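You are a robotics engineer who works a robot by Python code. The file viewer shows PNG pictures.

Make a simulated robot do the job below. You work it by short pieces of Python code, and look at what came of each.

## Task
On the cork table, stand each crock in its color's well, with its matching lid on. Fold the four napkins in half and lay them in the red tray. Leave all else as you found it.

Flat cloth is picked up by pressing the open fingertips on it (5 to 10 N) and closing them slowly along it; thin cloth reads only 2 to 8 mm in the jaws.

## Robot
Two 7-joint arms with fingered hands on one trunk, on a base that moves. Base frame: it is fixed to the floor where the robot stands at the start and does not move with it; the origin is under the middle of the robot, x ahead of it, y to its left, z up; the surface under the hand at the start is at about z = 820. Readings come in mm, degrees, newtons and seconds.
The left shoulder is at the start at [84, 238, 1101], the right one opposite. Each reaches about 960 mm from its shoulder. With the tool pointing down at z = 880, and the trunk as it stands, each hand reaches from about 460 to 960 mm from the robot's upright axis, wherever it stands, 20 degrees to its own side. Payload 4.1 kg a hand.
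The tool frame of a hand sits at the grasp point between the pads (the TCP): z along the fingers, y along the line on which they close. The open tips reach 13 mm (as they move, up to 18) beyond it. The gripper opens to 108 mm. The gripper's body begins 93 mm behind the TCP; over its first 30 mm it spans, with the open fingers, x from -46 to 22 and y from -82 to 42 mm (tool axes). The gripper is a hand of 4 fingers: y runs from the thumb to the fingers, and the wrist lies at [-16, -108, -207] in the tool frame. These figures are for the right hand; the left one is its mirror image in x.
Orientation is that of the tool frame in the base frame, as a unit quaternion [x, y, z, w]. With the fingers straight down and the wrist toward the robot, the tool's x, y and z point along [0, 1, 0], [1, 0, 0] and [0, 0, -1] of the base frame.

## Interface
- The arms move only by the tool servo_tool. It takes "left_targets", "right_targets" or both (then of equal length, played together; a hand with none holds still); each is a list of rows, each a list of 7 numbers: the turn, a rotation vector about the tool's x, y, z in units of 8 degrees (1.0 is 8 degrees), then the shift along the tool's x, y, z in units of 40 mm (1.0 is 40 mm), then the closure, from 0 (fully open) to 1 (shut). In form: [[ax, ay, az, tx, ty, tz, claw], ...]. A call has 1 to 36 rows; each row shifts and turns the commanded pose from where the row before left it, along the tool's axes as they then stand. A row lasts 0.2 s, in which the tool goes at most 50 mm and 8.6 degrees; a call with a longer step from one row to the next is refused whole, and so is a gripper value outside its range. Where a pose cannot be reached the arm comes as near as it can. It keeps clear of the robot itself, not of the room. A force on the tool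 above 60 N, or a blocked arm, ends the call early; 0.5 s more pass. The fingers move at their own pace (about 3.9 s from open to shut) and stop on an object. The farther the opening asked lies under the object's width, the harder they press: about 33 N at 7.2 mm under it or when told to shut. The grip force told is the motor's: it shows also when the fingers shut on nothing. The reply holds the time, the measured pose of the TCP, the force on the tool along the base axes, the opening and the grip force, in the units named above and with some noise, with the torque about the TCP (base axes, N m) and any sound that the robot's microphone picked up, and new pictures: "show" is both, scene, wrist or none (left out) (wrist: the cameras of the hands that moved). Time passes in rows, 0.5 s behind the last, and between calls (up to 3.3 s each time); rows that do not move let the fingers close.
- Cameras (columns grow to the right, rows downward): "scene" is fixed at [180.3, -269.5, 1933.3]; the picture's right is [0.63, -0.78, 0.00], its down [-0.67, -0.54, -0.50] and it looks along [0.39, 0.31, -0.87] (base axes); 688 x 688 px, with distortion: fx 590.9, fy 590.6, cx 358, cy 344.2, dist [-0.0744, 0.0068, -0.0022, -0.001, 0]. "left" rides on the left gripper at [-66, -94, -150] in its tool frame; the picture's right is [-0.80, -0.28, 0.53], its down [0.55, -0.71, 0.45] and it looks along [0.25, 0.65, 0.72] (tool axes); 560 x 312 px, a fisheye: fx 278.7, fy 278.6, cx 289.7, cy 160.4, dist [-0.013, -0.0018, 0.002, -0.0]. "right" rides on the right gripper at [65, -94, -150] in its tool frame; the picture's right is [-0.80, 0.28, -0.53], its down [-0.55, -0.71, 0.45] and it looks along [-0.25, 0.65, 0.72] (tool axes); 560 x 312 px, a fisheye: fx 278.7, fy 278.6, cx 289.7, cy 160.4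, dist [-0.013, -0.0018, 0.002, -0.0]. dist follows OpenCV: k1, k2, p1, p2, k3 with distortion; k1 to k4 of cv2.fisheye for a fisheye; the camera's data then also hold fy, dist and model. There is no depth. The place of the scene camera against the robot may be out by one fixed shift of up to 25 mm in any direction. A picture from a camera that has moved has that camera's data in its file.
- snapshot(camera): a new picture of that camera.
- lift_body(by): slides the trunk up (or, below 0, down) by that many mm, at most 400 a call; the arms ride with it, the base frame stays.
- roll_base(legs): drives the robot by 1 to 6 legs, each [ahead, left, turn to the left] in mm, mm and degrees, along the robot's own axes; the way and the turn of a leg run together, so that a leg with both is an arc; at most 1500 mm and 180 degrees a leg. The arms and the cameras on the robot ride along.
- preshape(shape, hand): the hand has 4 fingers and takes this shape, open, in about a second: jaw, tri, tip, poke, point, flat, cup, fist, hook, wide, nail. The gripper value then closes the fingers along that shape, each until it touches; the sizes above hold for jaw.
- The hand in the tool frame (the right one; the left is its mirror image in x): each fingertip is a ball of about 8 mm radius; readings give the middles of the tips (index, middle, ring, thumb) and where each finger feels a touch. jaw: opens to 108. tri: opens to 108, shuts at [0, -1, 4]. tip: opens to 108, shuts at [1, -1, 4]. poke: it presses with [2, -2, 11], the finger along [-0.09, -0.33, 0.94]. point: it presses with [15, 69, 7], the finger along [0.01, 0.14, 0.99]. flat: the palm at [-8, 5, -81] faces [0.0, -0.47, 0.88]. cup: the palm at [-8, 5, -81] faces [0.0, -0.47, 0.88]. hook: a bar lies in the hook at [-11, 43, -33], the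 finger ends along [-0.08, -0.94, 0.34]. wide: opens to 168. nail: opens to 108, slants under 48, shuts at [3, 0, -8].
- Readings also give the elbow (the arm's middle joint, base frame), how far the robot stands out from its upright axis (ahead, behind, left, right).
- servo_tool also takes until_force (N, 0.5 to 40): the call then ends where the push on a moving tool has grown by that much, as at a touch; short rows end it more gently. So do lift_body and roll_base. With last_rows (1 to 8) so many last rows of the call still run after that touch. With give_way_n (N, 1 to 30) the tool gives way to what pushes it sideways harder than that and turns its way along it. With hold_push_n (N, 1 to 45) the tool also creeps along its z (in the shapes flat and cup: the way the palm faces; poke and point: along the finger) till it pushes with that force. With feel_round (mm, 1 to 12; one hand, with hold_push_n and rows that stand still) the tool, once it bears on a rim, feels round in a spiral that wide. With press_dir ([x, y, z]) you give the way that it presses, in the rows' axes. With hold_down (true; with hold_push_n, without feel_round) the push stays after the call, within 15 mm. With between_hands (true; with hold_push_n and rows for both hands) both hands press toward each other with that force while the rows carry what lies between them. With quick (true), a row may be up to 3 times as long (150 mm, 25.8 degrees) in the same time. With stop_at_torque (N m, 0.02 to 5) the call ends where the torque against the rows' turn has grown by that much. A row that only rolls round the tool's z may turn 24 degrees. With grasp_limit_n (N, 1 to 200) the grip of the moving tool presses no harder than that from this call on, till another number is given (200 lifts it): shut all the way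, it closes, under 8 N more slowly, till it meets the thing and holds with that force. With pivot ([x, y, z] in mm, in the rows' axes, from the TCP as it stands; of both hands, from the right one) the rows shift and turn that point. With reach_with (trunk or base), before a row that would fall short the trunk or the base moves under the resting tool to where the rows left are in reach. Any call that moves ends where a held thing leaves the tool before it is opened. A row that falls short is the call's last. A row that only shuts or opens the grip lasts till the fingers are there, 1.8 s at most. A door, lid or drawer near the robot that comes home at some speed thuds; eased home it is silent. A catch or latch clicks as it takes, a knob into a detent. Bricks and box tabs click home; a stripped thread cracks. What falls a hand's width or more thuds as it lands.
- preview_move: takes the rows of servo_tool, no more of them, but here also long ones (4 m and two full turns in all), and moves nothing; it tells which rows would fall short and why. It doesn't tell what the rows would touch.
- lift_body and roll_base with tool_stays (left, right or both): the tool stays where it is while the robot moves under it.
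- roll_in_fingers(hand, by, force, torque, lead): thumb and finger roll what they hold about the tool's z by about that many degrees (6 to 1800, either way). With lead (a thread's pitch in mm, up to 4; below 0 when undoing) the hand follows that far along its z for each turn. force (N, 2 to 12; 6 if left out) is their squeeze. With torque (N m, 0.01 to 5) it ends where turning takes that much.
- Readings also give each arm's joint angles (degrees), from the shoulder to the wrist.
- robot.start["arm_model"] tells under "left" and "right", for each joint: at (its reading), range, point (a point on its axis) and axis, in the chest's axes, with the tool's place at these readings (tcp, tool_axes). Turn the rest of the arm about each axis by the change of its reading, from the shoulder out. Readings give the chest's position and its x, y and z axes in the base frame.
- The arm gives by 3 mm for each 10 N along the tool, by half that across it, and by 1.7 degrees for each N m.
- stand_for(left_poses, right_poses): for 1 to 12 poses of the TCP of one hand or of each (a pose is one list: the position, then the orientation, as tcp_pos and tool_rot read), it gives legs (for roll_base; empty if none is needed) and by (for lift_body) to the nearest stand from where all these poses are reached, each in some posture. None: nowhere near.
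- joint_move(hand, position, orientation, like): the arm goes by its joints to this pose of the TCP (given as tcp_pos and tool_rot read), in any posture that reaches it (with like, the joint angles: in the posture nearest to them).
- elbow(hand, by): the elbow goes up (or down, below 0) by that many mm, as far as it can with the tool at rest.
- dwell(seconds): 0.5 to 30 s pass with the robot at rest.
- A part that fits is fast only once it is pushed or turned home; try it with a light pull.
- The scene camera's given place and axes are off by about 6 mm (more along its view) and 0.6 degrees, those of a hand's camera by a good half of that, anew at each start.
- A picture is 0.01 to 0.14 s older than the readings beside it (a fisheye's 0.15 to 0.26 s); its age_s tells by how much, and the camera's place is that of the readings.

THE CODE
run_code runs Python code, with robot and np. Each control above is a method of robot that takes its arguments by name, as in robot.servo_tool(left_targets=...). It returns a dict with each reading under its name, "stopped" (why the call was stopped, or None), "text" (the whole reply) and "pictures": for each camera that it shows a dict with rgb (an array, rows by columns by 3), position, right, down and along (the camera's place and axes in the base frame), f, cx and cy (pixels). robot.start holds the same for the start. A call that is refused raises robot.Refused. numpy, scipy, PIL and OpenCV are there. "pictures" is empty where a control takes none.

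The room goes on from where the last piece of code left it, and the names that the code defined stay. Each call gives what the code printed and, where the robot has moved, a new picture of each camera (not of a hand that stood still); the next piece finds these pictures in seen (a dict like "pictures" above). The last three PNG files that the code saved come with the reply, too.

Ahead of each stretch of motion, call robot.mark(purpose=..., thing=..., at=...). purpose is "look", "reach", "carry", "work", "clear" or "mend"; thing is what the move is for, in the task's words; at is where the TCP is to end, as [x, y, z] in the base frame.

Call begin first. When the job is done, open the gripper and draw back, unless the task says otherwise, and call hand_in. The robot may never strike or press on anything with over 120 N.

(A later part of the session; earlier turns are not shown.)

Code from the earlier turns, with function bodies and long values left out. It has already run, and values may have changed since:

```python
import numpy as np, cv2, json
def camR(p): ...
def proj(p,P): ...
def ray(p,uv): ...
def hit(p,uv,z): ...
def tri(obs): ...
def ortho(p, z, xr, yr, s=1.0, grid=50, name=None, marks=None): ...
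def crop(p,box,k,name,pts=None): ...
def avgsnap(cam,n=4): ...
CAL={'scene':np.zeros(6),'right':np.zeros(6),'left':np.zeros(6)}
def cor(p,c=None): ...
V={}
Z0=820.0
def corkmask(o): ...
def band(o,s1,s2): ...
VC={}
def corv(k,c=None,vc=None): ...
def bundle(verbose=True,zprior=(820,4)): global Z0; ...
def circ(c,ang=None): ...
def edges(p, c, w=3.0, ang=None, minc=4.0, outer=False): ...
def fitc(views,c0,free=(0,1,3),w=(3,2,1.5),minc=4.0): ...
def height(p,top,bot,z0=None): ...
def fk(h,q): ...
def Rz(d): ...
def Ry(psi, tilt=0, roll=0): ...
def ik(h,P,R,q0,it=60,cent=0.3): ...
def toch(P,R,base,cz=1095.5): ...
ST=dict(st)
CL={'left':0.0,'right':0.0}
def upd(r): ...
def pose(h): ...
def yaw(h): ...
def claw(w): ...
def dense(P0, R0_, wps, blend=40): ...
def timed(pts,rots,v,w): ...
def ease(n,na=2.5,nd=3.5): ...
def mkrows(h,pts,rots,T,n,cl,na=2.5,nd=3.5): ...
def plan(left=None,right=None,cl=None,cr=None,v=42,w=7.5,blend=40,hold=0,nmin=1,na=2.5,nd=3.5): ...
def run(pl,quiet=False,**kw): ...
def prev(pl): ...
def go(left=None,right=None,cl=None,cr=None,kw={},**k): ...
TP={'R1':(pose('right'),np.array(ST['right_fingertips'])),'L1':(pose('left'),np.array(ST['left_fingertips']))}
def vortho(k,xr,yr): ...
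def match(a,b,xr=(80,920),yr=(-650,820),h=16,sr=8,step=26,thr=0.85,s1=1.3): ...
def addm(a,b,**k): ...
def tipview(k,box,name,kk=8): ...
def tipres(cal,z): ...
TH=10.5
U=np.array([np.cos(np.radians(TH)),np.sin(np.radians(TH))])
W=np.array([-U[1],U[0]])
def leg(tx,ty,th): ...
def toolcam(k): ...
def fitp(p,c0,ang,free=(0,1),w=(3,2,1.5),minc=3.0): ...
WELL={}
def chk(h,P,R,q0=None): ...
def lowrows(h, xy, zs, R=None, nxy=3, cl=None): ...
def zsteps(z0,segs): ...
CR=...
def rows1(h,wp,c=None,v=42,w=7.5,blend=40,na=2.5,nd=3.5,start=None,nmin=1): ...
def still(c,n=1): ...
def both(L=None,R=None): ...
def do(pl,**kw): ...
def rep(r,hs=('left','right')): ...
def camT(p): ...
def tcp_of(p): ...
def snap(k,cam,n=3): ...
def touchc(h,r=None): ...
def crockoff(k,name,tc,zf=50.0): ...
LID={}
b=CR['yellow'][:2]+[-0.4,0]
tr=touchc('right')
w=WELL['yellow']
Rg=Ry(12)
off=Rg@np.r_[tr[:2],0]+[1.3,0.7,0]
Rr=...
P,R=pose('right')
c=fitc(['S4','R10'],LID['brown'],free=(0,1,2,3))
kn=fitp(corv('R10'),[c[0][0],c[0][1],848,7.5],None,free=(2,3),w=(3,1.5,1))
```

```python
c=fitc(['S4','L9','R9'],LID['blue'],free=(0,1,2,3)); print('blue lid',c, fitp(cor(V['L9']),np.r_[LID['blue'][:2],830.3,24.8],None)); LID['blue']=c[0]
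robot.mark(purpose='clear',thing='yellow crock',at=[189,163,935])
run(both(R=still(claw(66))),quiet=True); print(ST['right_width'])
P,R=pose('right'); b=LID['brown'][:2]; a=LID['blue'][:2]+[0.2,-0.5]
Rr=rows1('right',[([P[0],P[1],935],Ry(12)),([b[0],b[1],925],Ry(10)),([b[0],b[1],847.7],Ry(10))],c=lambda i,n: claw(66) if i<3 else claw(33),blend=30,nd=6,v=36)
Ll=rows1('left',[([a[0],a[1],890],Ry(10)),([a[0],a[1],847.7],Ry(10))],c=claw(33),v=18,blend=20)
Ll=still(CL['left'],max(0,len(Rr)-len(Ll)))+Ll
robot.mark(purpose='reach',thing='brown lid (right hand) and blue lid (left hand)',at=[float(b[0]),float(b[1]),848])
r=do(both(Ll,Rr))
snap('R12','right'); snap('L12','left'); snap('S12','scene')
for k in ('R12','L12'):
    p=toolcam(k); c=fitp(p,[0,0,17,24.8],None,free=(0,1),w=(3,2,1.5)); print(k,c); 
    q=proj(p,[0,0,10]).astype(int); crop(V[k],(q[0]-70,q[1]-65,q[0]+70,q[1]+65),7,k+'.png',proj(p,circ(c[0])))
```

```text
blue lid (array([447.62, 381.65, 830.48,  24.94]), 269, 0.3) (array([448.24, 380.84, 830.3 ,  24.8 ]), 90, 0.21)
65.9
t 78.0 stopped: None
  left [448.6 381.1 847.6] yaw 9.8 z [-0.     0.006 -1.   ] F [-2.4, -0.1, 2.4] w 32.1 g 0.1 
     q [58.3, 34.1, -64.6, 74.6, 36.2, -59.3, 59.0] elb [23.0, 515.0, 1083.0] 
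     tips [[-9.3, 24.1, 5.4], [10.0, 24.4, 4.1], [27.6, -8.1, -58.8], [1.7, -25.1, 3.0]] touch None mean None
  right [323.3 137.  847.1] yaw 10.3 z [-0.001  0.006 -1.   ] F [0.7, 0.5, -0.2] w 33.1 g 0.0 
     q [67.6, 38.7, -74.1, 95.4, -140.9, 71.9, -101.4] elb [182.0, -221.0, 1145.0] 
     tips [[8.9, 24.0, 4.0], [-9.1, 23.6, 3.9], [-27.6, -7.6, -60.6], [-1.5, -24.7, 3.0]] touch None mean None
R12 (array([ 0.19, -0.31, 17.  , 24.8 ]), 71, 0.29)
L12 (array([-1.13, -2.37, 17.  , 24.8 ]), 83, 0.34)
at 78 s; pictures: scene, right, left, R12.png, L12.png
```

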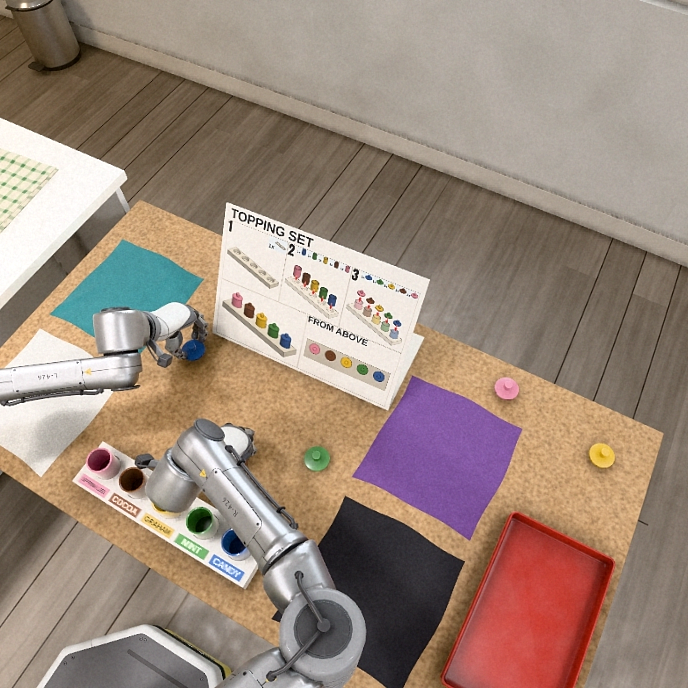

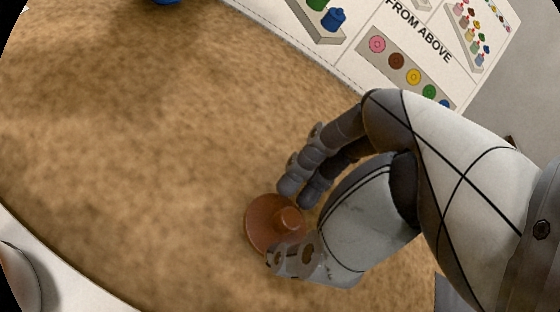

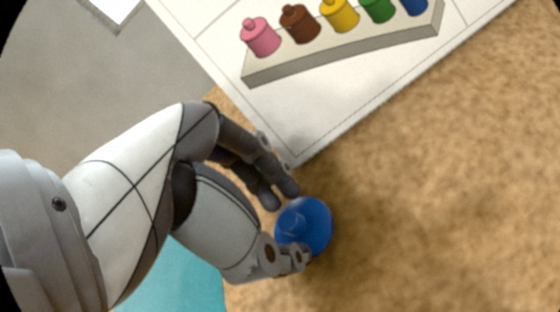

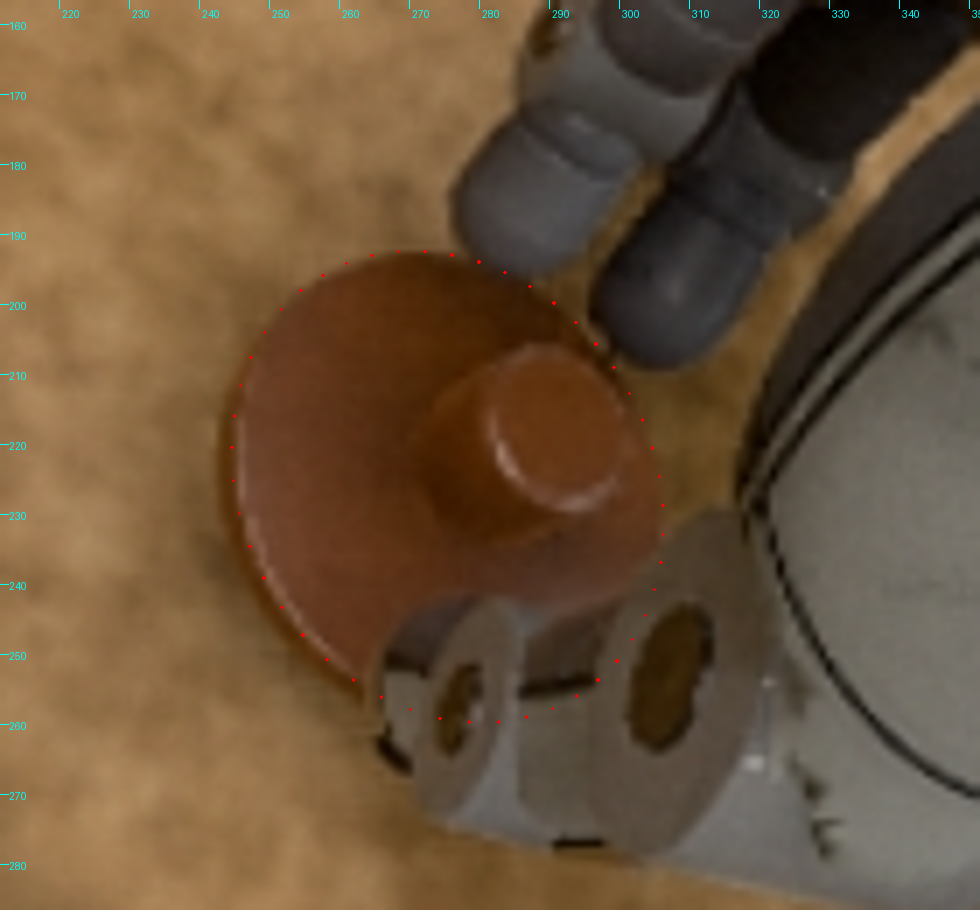

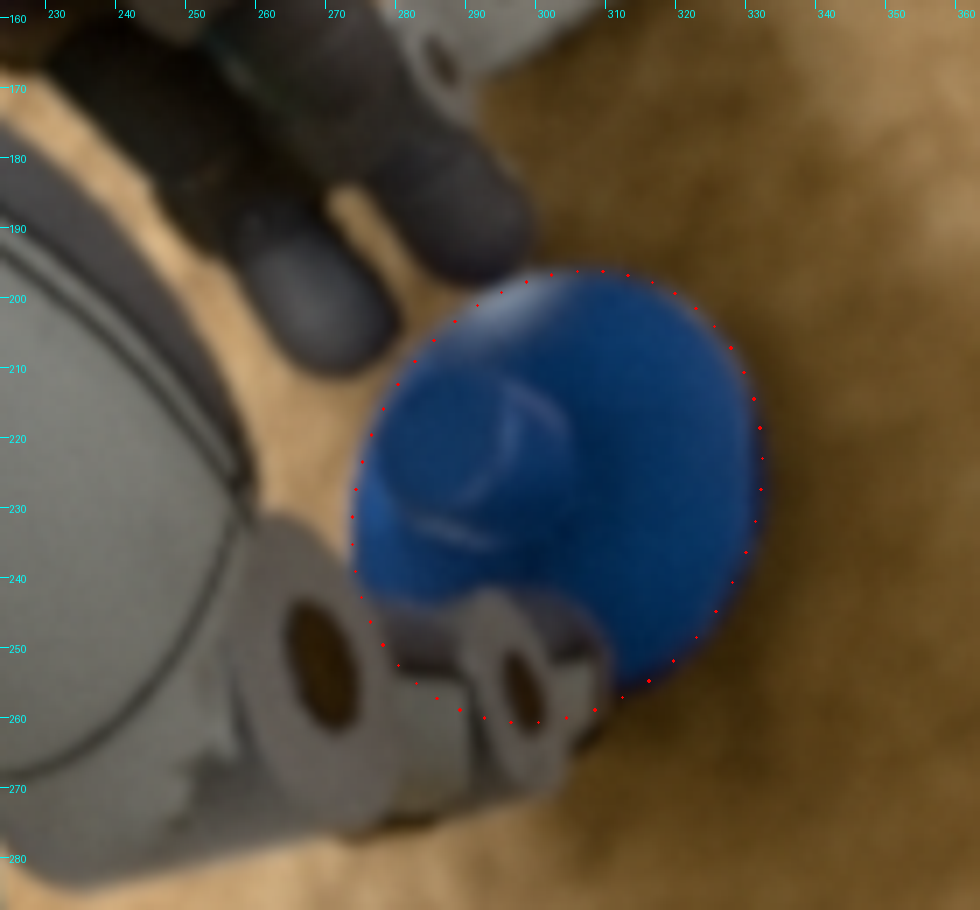

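```python
r=run(both(R=still(1.0)),grasp_limit_n=14); print(touchc('right') if sum(x is not None for x in ST['right_touch'])>=3 else None)
snap('R13','right'); p=toolcam('R13'); c=fitp(p,[0,0,17,24.8],np.arange(-90,120,3.),free=(0,1),w=(3,2,1.5)); print(c)
kn=fitp(p,[c[0][0],c[0][1],-1.8,7.6],None,free=(0,1),w=(2,1)); print(kn)
q=proj(p,[0,0,10]).astype(int); crop(V['R13'],(q[0]-70,q[1]-65,q[0]+70,q[1]+65),7,'a.png',np.r_[proj(p,circ(c[0])),proj(p,circ(kn[0]))])
```

```text
t 79.9 stopped: None
  right [323.3 136.7 847.6] yaw 10.2 z [-0.001  0.006 -1.   ] F [0.7, 0.6, 0.5] w 8.2 g 9.8 
     q [67.7, 38.7, -74.1, 95.5, -140.9, 71.9, -101.4] elb [182.0, -221.0, 1146.0] 
     tips [[8.8, 10.2, 3.8], [-9.2, 12.4, 4.8], [-26.9, -6.6, -64.7], [0.0, -12.8, 2.0]] touch [[6.3, 7.1, 4.4], [-6.4, 7.3, 5.2], None, [-0.4, -7.2, 3.0]] mean [0.7, 0.51, 0.15]
[-0.14  1.4   8.6 ]
(array([-0.87,  0.31, 17.  , 24.8 ]), 56, 0.1)
(array([-0.53,  0.91, -1.8 ,  7.6 ]), 75, 0.32)
at 80 s; pictures: scene, right, a.png
```

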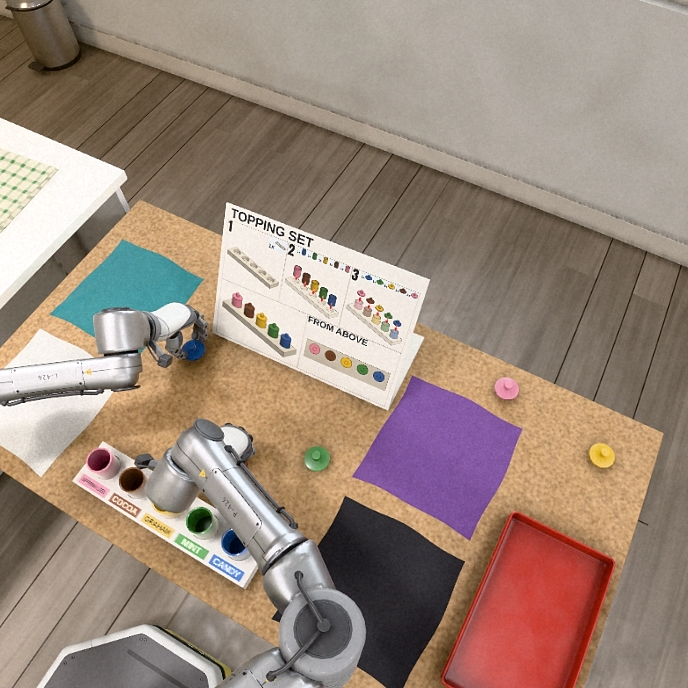

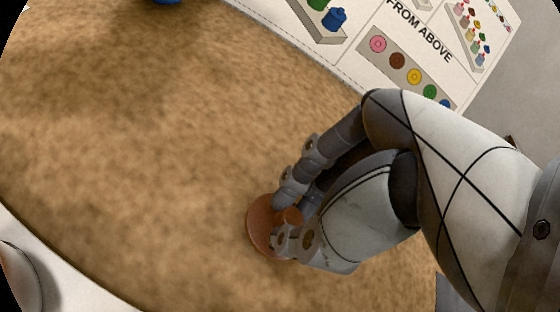

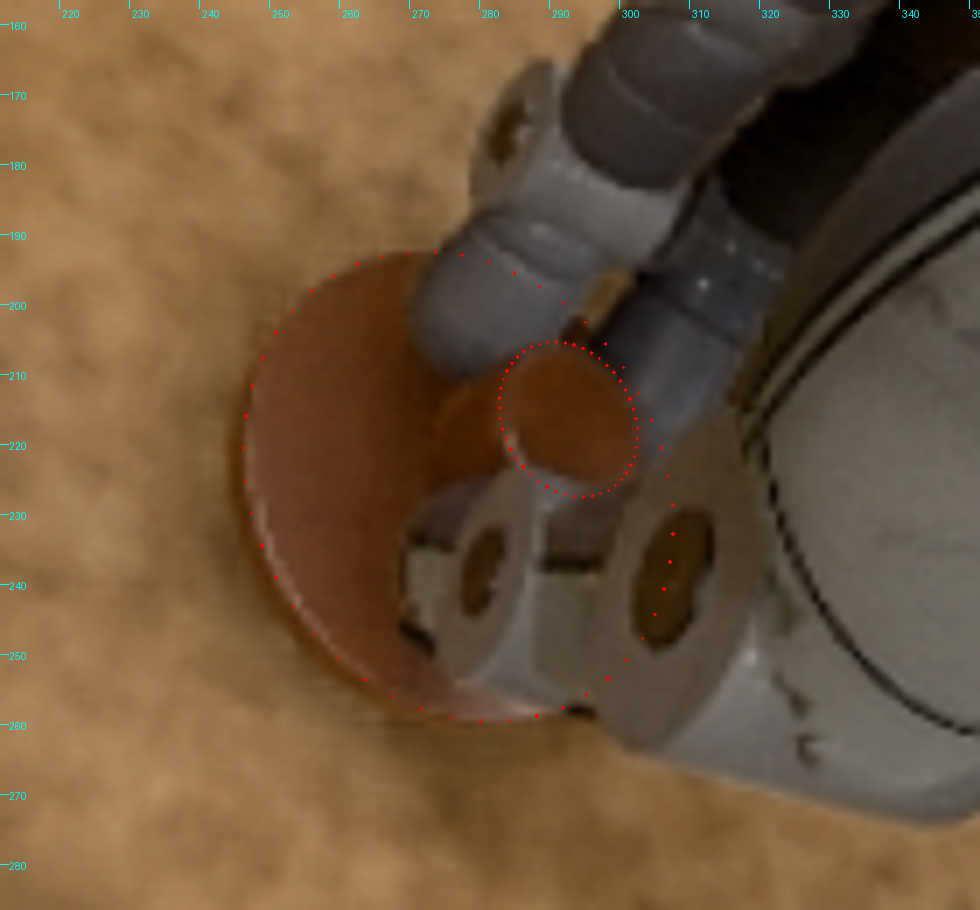

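```python
CK={}
for n,vs in (('pink',['S10','R11']),('brown',['S10','R11']),('green',['S7','R10']),('blue',['S12'])):
    c=fitc(vs,[*WELL[n][:2],889,20.9],free=(0,1,2,3) if len(vs)>1 else (0,1)); CK[n]=c[0]; print(n,c,(c[0][:2]-WELL[n][:2]).round(1))
P,R=pose('right'); w=CK['brown']; Rg=Ry(15); off=Rg@np.r_[-0.8,0.4,0]+[0.4,0.3,0]
robot.mark(purpose='carry',thing='brown lid onto the brown crock',at=[float(w[0]),float(w[1]),909])
Rr=rows1('right',[([P[0],P[1],948],R),([w[0]-off[0],w[1]-off[1],948],Rg),([w[0]-off[0],w[1]-off[1],932],Rg)],blend=35,nd=4,v=36)
r=do(both(R=Rr))
snap('R14','right',4)
def lidoff(k,name,zl=17.0):
    h=V[k]['cam']; p=toolcam(k); (P,R),_=TP[k]
    dcam=V[k]['position'][:2]-CK[name][:2]; a0=np.degrees(np.arctan2(dcam[1],dcam[0]))
    rim=fitp(cor(V[k]),np.r_[CK[name][:2],ZC,21.1],np.arange(a0-70,a0+70,3.),free=(0,1),w=(2.0,1.2),minc=2)
    ang=np.arange(-90,120,3.) if h=='right' else np.arange(60,270,3.)
    lid=fitp(p,[0,0,zl,24.8],ang,free=(0,1),w=(3,2,1.2),minc=2)
    kn=fitp(p,[lid[0][0],lid[0][1],zl-18.8,7.6],None,free=(0,1),w=(2,1),minc=1.5)
    F=P+R@np.r_[lid[0][:2],zl+10]
    print('TCP',P.round(1),'rim cam',rim,'rim known',CK[name][:2],'\nlid',lid,F.round(2),'knob',kn,'\nmove',(rim[0][:2]-F[:2]).round(2),'by known',(CK[name][:2]-F[:2]).round(2))
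    c=proj(p,[0,0,25]).astype(int); crop(V[k],(c[0]-70,c[1]-60,c[0]+70,c[1]+65),7,'a.png',np.r_[proj(p,circ(lid[0])),proj(p,circ(kn[0],np.linspace(0,6.28,16))),proj(cor(V[k]),circ(rim[0]))])
ZC=889.0
lidoff('R14','brown')
```

```text
pink (array([160.62, 312.61, 890.08,  20.7 ]), 180, 0.19) [-1.   0.2]
brown (array([174.67, 238.33, 889.4 ,  22.4 ]), 172, 0.33) [-0.7  0.5]
green (array([201.68,  88.25, 890.45,  20.78]), 134, 0.18) [-0.8 -0.2]
blue (array([214.88,  14.64, 889.  ,  20.9 ]), 67, 0.32) [-1.2  0.7]
t 82.8 stopped: None
  right [174.  239.9 932.2] yaw 14.7 z [-0.005 -0.004 -1.   ] F [-0.9, -1.0, -2.1] w 8.2 g 13.5 
     q [77.4, 24.8, -72.5, 109.3, -136.6, 94.0, -87.8] elb [196.1, -111.0, 1176.0] 
     tips [[8.8, 10.2, 3.8], [-9.8, 11.3, 3.6], [-26.7, -4.3, -70.8], [0.0, -12.8, 2.0]] touch [[5.6, 7.4, 3.8], [-6.1, 7.0, 3.7], None, [0.0, -7.3, 3.5]] mean None
TCP [174.1 239.9 932.2] rim cam (array([173.86, 236.9 , 889.  ,  21.1 ]), 37, 0.1) rim known [174.67 238.33] 
lid (array([ 0.23, -1.36, 17.  , 24.8 ]), 62, 0.2) [172.64 239.68 905.19] knob (array([-0.21,  1.49, -1.8 ,  7.6 ]), 74, 0.22) 
move [ 1.22 -2.78] by known [ 2.03 -1.35]
at 83 s; pictures: scene, right, a.png
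```

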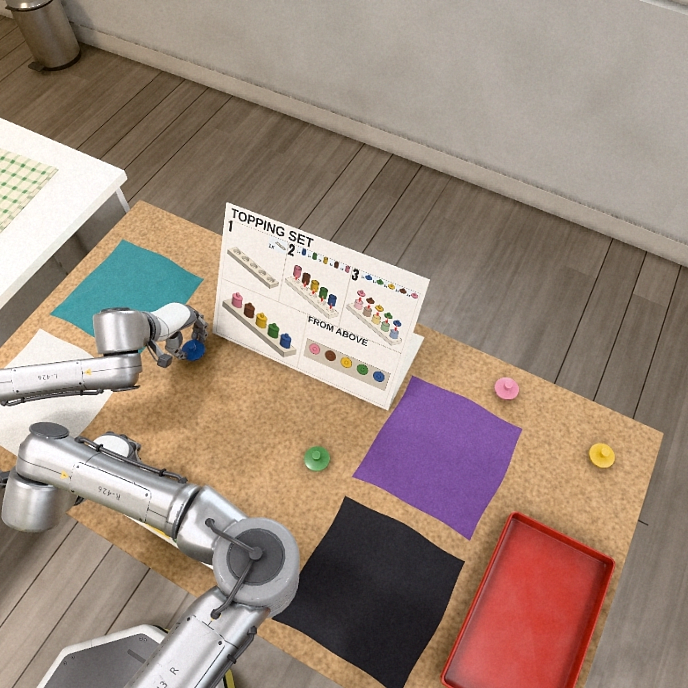

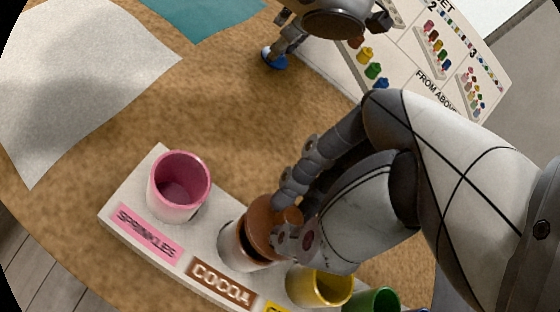

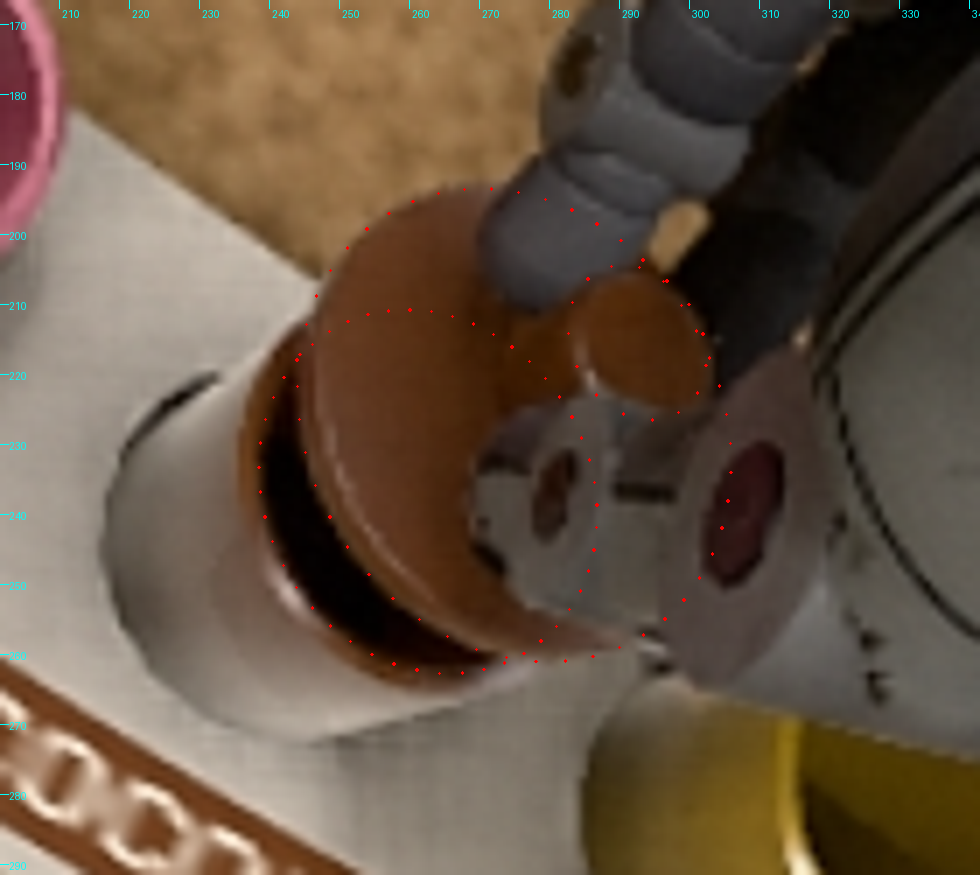

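```python
ZC=890.0
print('pink by this camera',fitp(cor(V['R14']),np.r_[CK['pink'][:2],ZC,20.8],None,free=(0,1,3)),CK['pink'])
P,R=pose('right')
r=run(lowrows('right',P[:2]+[-1.0,-1.8],zsteps(P[2],[(922,3.5),(904,1.5)]),R=Ry(yaw('right'))),until_force=6)
snap('R15','right',3); crop(V['R15'],(200,165,340,290),7,'a.png')
```

```text
pink by this camera (array([159.74, 313.03, 890.  ,  20.8 ]), 90, 0.1) [160.62 312.61 890.08  20.7 ]
t 86.0 stopped: stopped in row 14 (right hand): the force on the tool changed by as much as was asked; the commanded pose now lies on the row's line, as far along as the tool got
  right [173.4 238.1 909.9] yaw 14.7 z [ 0.001  0.002 -1.   ] F [0.0, -0.3, -0.7] w 7.8 g 14.0 
     q [75.8, 24.5, -74.6, 109.0, -139.2, 92.5, -86.8] elb [194.0, -113.0, 1164.0] 
     tips [[9.2, 9.8, 4.1], [-9.8, 11.3, 3.6], [-26.7, -4.3, -70.8], [0.0, -12.8, 2.0]] touch [[6.3, 5.7, 4.0], [-6.5, 7.1, 4.2], None, [-0.2, -6.6, 3.4]] mean None
at 86 s; pictures: scene, right, a.png
```

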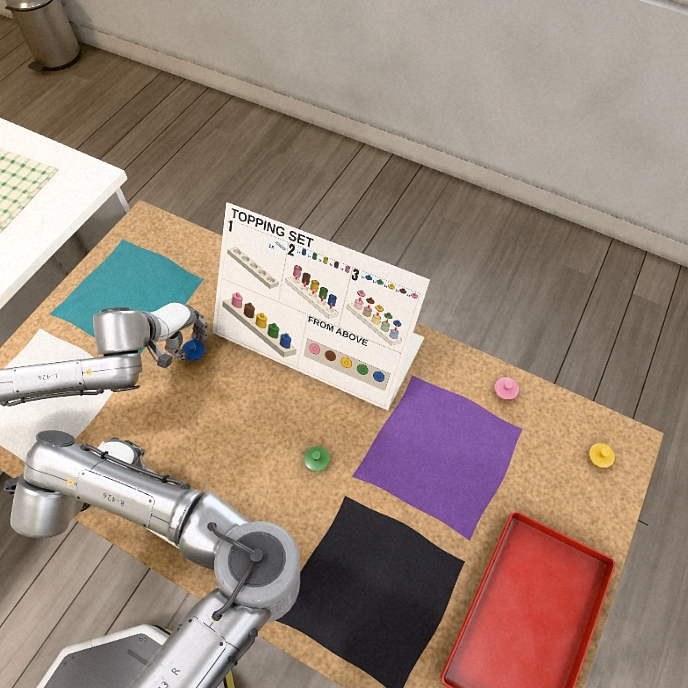

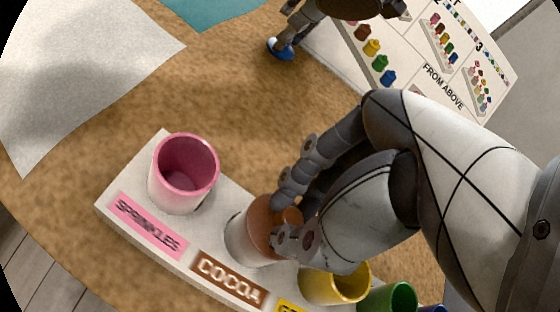

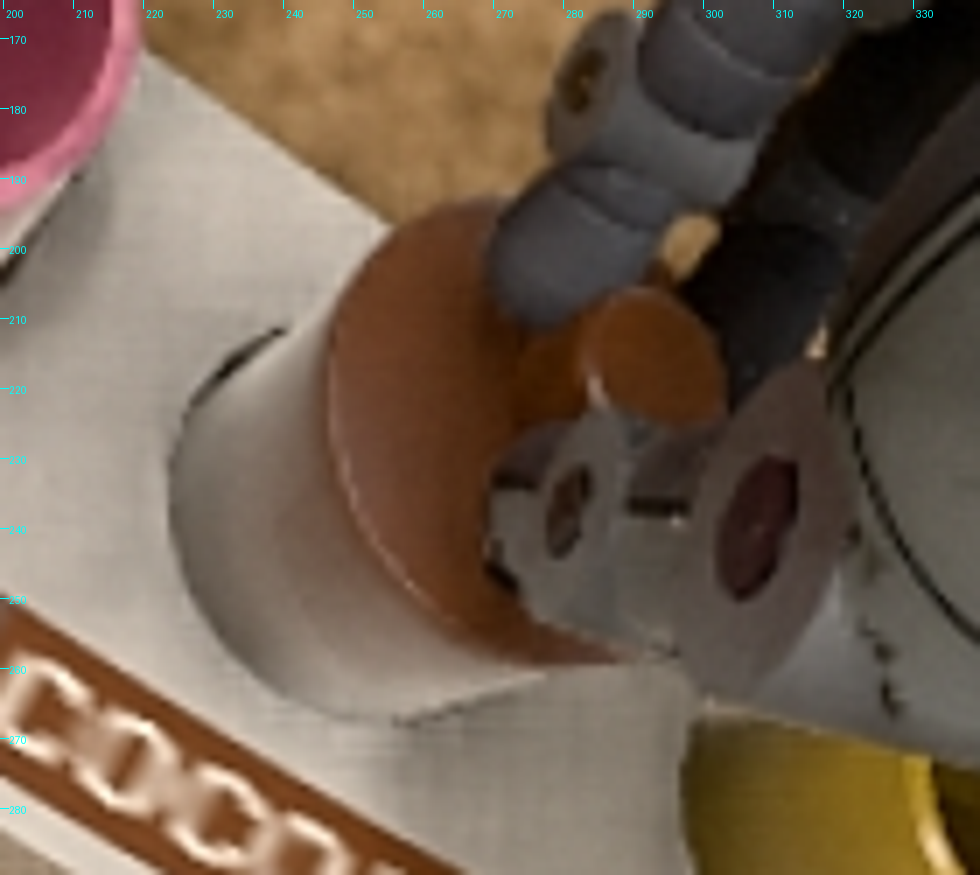

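```python
c=fitc(['S4','R3','R10'],LID['green'],free=(0,1,2,3)); print(c); LID['green']=c[0]
robot.mark(purpose='clear',thing='brown lid',at=[173,238,945])
run(both(R=still(claw(30))),quiet=True); print(ST['right_width'])
P,R=pose('right'); b=LID['green'][:2]+[0,0.3]
Rr=rows1('right',[([P[0],P[1],955],Ry(14.7)),([b[0],b[1],925],Ry(5)),([b[0],b[1],847.7],Ry(5))],c=claw(33),blend=30,nd=6,v=40)
robot.mark(purpose='reach',thing='green lid',at=[float(b[0]),float(b[1]),848])
r=do(both(R=Rr))
snap('R16','right'); snap('S16','scene')
p=toolcam('R16'); c=fitp(p,[0,0,17,24.8],None,free=(0,1),w=(3,2,1.5)); print(c)
crop(V['S16'],(70,430,270,590),6,'a.png')
```

```text
(array([430.14,  18.62, 830.  ,  24.72]), 248, 0.2)
30.8
t 91.8 stopped: None
  right [430.1  18.3 847.8] yaw 4.9 z [ 0.002 -0.004 -1.   ] F [0.7, -0.5, 0.1] w 33.4 g 0.1 
     q [65.8, 48.7, -72.4, 82.5, -133.4, 58.9, -115.0] elb [166.0, -285.0, 1163.0] 
     tips [[9.3, 24.7, 4.1], [-9.2, 24.4, 3.6], [-27.0, -7.6, -60.4], [-1.8, -25.6, 2.7]] touch None mean None
(array([-0.26,  0.09, 17.  , 24.8 ]), 74, 0.19)
at 92 s; pictures: scene, right, a.png
```

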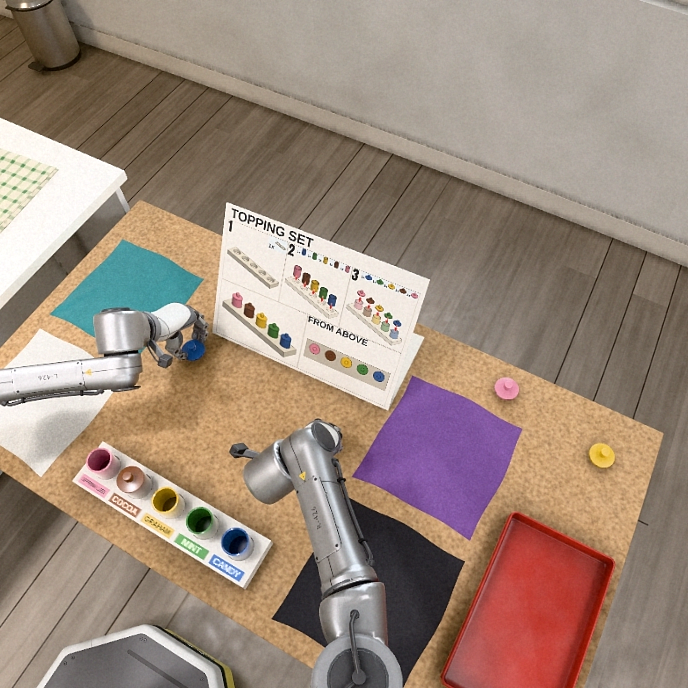

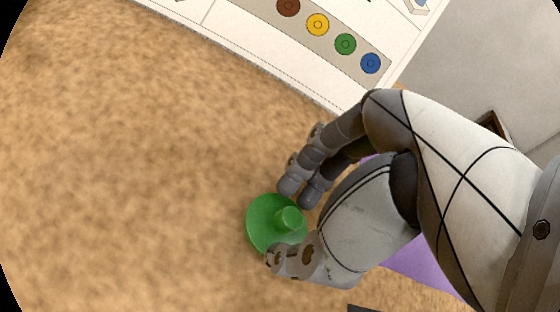

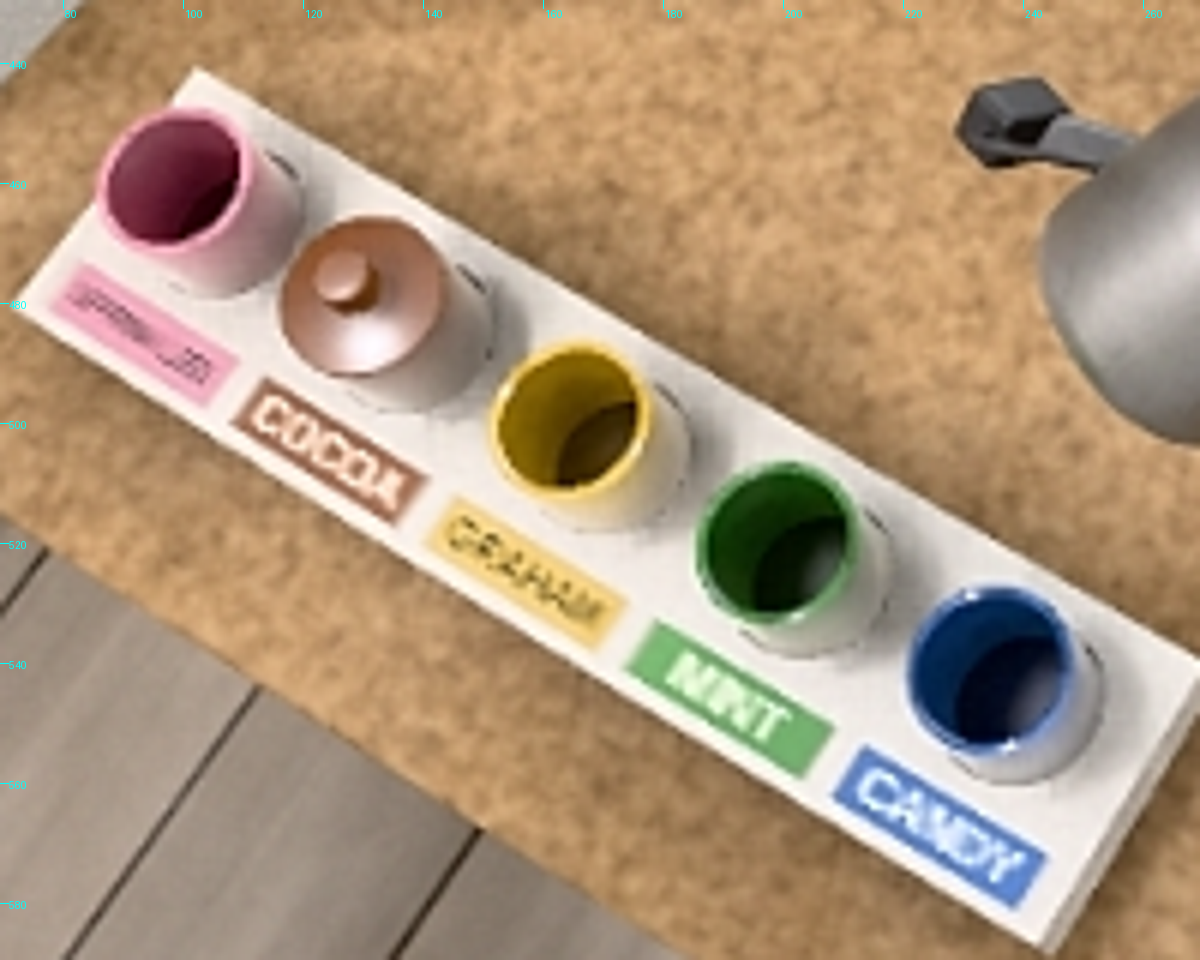

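```python
for n in ('pink','yellow','green','blue'):
    c=fitc(['S16'],[*WELL[n][:2],ZC,20.9],w=(2,1.5,1.2)); CK[n]=c[0]; print(n,c,(c[0][:2]-WELL[n][:2]).round(1))
r=run(both(still(1.0),still(1.0)),grasp_limit_n=14)
snap('R17','right'); snap('L17','left')
LP={}
for h,k in (('right','R17'),('left','L17')):
    p=toolcam(k); zl=TP[k][0][0][2]-830.5; c=fitp(p,[0,0,zl,24.8],np.arange(-90,120,3.) if h=='right' else np.arange(60,270,3.),free=(0,1),w=(3,2,1.2)); kn=fitp(p,[c[0][0],c[0][1],zl-18.6,7.6],None,free=(0,1),w=(2,1),minc=1.5); print(h,c,kn,touchc(h)); LP[h]=c[0]
assert 5<ST['right_width']<12
P,R=pose('right'); w=CK['green']; Rg=Ry(12); off=Rg@np.r_[LP['right'][:2],0]+[0.9,0.8,0]
robot.mark(purpose='carry',thing='green lid onto the green crock',at=[float(w[0]),float(w[1]),910])
Rr=rows1('right',[([P[0],P[1],948],R),([w[0]-off[0],w[1]-off[1],948],Rg),([w[0]-off[0],w[1]-off[1],932],Rg)],blend=40,nd=4,v=38)
r=do(both(R=Rr))
snap('R18','right',4); lidoff('R18','green',LP['right'][2])
(P,R),_=TP['R18']; print('by table fit',(P+R@np.r_[LP['right'][:2],27]).round(2))
```

```text
pink (array([160.58, 312.76, 890.  ,  20.58]), 90, 0.19) [-1.1  0.3]
yellow (array([187.93, 162.23, 890.  ,  20.67]), 90, 0.19) [-0.9 -0.9]
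green (array([201.77,  88.41, 890.  ,  20.83]), 90, 0.22) [-0.7 -0. ]
blue (array([216.37,  14.61, 890.  ,  22.04]), 80, 0.32) [0.3 0.7]
t 94.5 stopped: None
  left [448.1 381.9 848. ] yaw 9.8 z [-0.     0.006 -1.   ] F [-0.8, 0.1, 2.8] w 9.7 g 11.6 
     q [58.3, 34.3, -64.5, 74.9, 36.2, -59.4, 59.0] elb [22.0, 516.0, 1083.0] 
     tips [[-7.8, 9.2, 4.3], [9.0, 11.5, 3.8], [27.0, -3.9, -71.4], [-0.2, -14.1, 1.9]] touch [[-4.9, 5.7, 4.1], [5.5, 6.8, 4.6], None, [0.7, -7.8, 3.0]] mean [-1.58, 0.75, 2.82]
  right [430.7  19.1 847.9] yaw 4.9 z [ 0.002 -0.004 -1.   ] F [0.5, -0.3, -0.2] w 9.3 g 12.5 
     q [65.8, 48.6, -72.4, 82.3, -133.4, 58.8, -115.0] elb [166.0, -284.0, 1163.0] 
     tips [[9.3, 11.8, 3.9], [-10.2, 11.3, 3.9], [-26.6, -6.3, -70.1], [0.1, -11.6, 2.9]] touch [[4.5, 8.4, 4.1], [-5.5, 6.6, 3.7], None, [-0.1, -5.4, 2.7]] mean [0.48, -0.43, 0.16]
settled by [0.  0.3 0.1]
right (array([-0.54,  1.09, 17.41, 24.8 ]), 54, 0.18) (array([ 0.05,  1.94, -1.19,  7.6 ]), 57, 0.33) [0.48 2.07 7.5 ]
left (array([ 0.27, -2.  , 17.55, 24.8 ]), 66, 0.29) (array([ 0.72, -0.7 , -1.05,  7.6 ]), 66, 0.34) [0.94 0.21 8.01]
t 97.6 stopped: None
  right [198.8  87.3 933. ] yaw 12.0 z [-0.004  0.001 -1.   ] F [-1.1, -0.8, -1.3] w 8.2 g 14.2 
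     q [71.2, 48.3, -71.7, 125.4, -135.8, 88.5, -89.7] elb [177.0, -271.0, 1194.0] 
     tips [[9.3, 11.8, 3.9], [-9.7, 12.2, 3.9], [-26.6, -4.5, -71.0], [0.1, -11.6, 2.9]] touch [[5.1, 8.1, 4.2], [-6.3, 7.5, 4.0], None, [0.0, -6.6, 3.4]] mean None
TCP [198.9  87.4 932.9] rim cam (array([199.71,  88.48, 890.  ,  21.1 ]), 44, 0.08) rim known [201.77  88.41] 
lid (array([ 0.69, -0.88, 17.41, 24.8 ]), 57, 0.15) [197.8   87.88 905.52] knob (array([-0.18,  1.44, -1.39,  7.6 ]), 74, 0.35) 
move [1.91 0.6 ] by known [3.97 0.53]
by table fit [199.98  87.08 905.92]
at 98 s; pictures: scene, right, left, a.png
```

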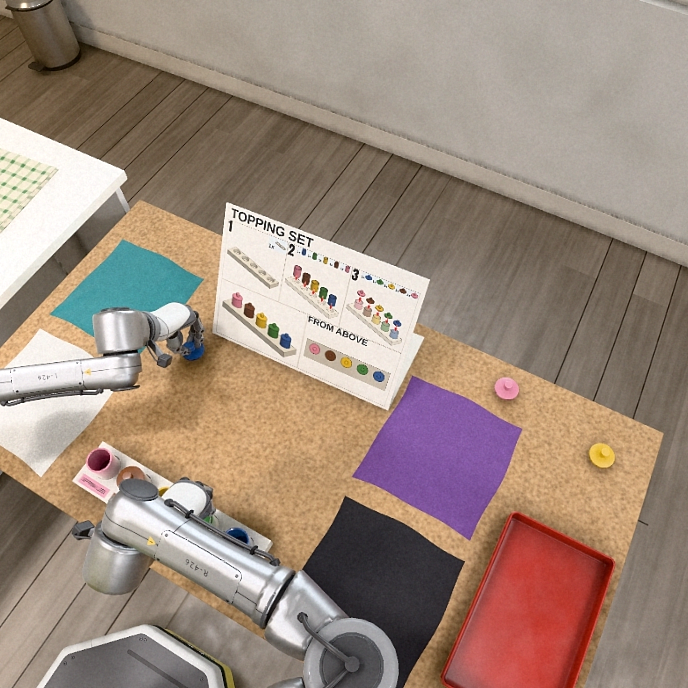

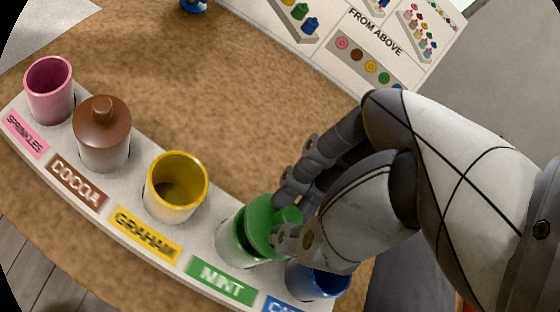

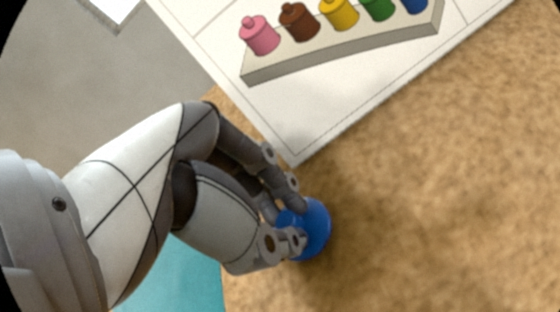

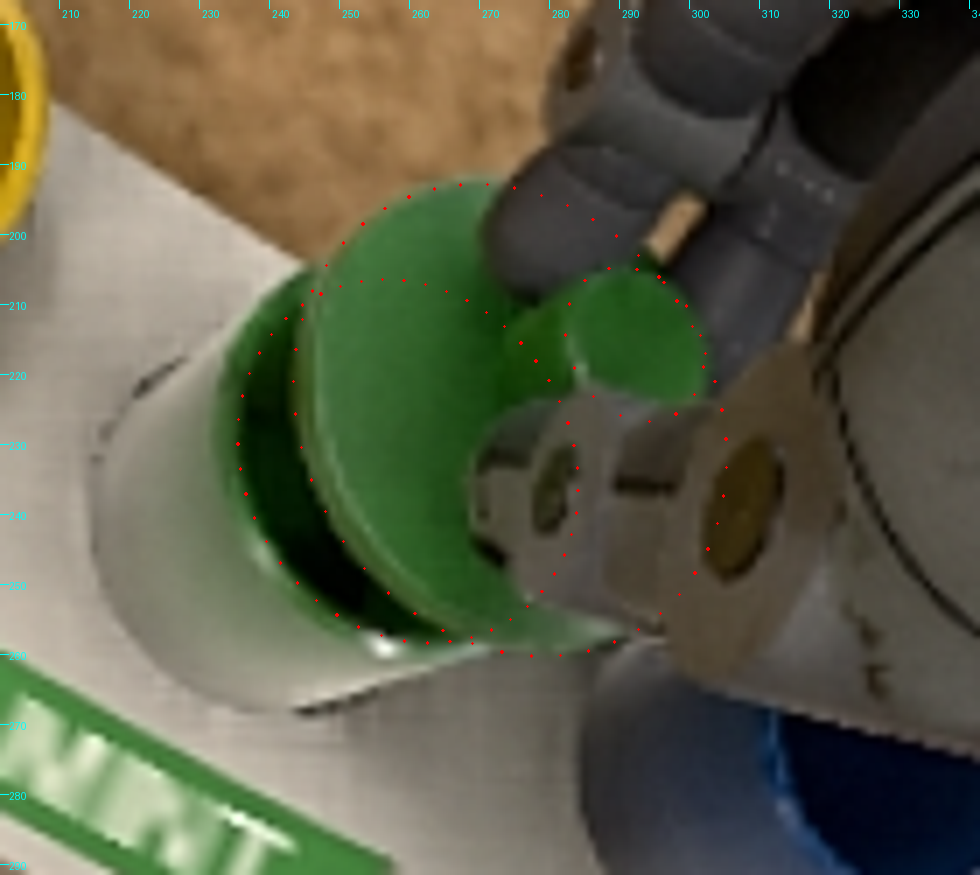

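```python
P,R=pose('right')
r=run(lowrows('right',P[:2]+[0.1,1.35],zsteps(P[2],[(922,3.7),(905,1.6)]),R=Ry(yaw('right'))),until_force=6)
snap('R19','right',3); crop(V['R19'],(20,40,340,290),4,'b.png')
# the stand for the far lids
def uv(p): return np.array([np.dot(p[:2],U),np.dot(p[:2],W)])
def xy(u,v): return u*U+v*W
print({n:uv(LID[n]).round() for n in ('pink','yellow')}, 'base',uv(np.array(ST['robot x, y, heading'])).round(1))
```

```text
t 101.0 stopped: stopped in row 14 (right hand): the force on the tool changed by as much as was asked; the commanded pose now lies on the row's line, as far along as the tool got
  right [199.8  88.5 910.4] yaw 12.0 z [-0.004  0.001 -1.   ] F [0.0, -1.0, -0.2] w 8.2 g 14.3 
     q [69.4, 47.3, -73.3, 124.3, -138.8, 87.3, -89.4] elb [175.0, -269.0, 1180.0] 
     tips [[10.0, 10.3, 3.7], [-9.8, 10.7, 3.8], [-26.6, -4.5, -71.0], [0.1, -11.6, 2.9]] touch [[6.4, 8.3, 4.8], [-5.9, 8.2, 3.8], None, [-0.2, -6.7, 2.7]] mean None
{'pink': array([ 740., -330.]), 'yellow': array([ 691., -551.])} base [-295.7  129.7]
at 101 s; pictures: scene, right, b.png
```

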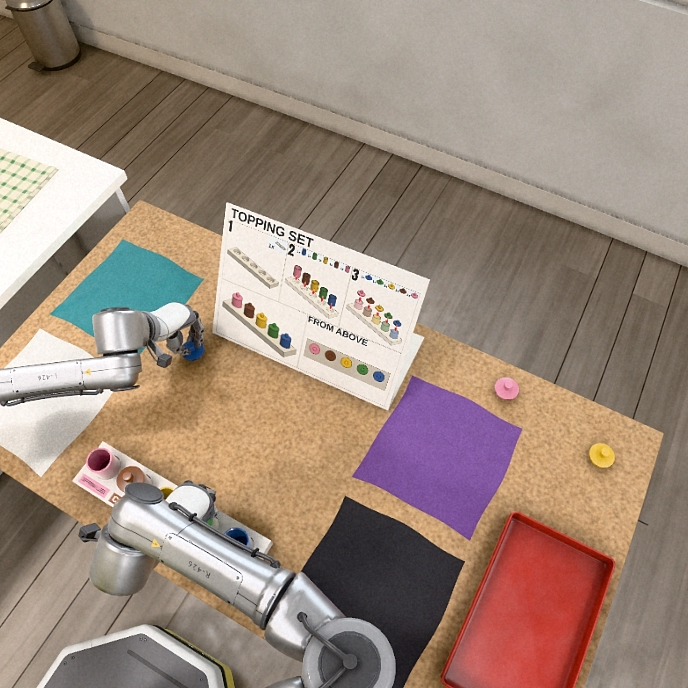

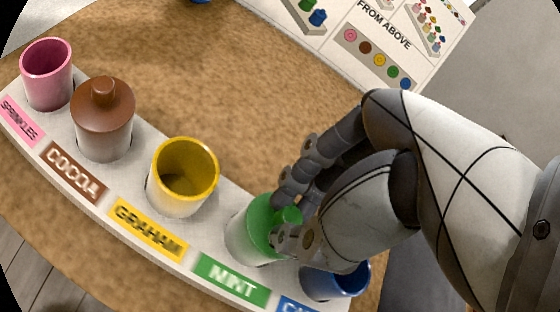

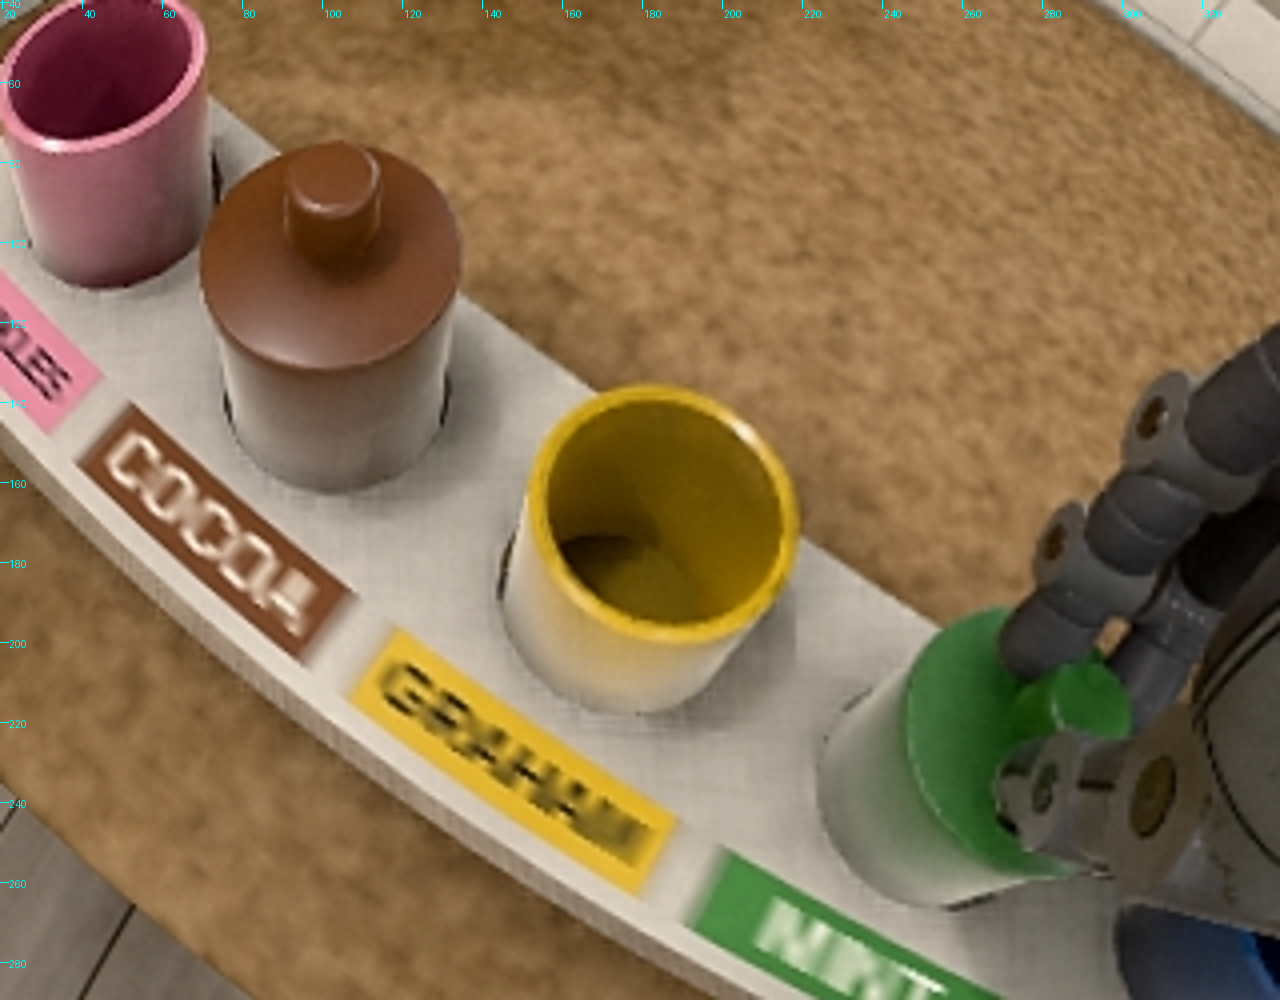

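```python
def orthoT(p,z,ur,vr,s=1.0,grid=50,name=None,marks=None):
    q=dict(p); Rt=Rz(-TH); q['position']=Rt@p['position']
    for a in('right','down','along'): q[a]=Rt@p[a]
    return ortho(q,z,ur,vr,s,grid,name,marks)
crop(V['R1'],(280,0,560,312),4,'a.png'); crop(V['R3'],(280,0,560,312),4,'c.png')
for k,pts in (('R1',[(326,75),(384,8),(470,110),(370,300)]),('R2',[(335,68),(396,0)]),('R0',[(455,103)])):
    print(k,[uv(hit(corv(k),q,0)).round() for q in pts])
orthoT(corv('S4'),300,(-500,300),(-400,700),1.0,100,'b.png')
```

```text
R1 [array([ 2034., -1718.]), array([ 5146., -4350.]), array([ 3013., -6262.]), array([  333., -1563.])]
R2 [array([ 2037., -1734.]), array([ 6378., -5507.])]
R0 [array([ 4713., -4252.])]
at 101 s; pictures: a.png, c.png, b.png
```

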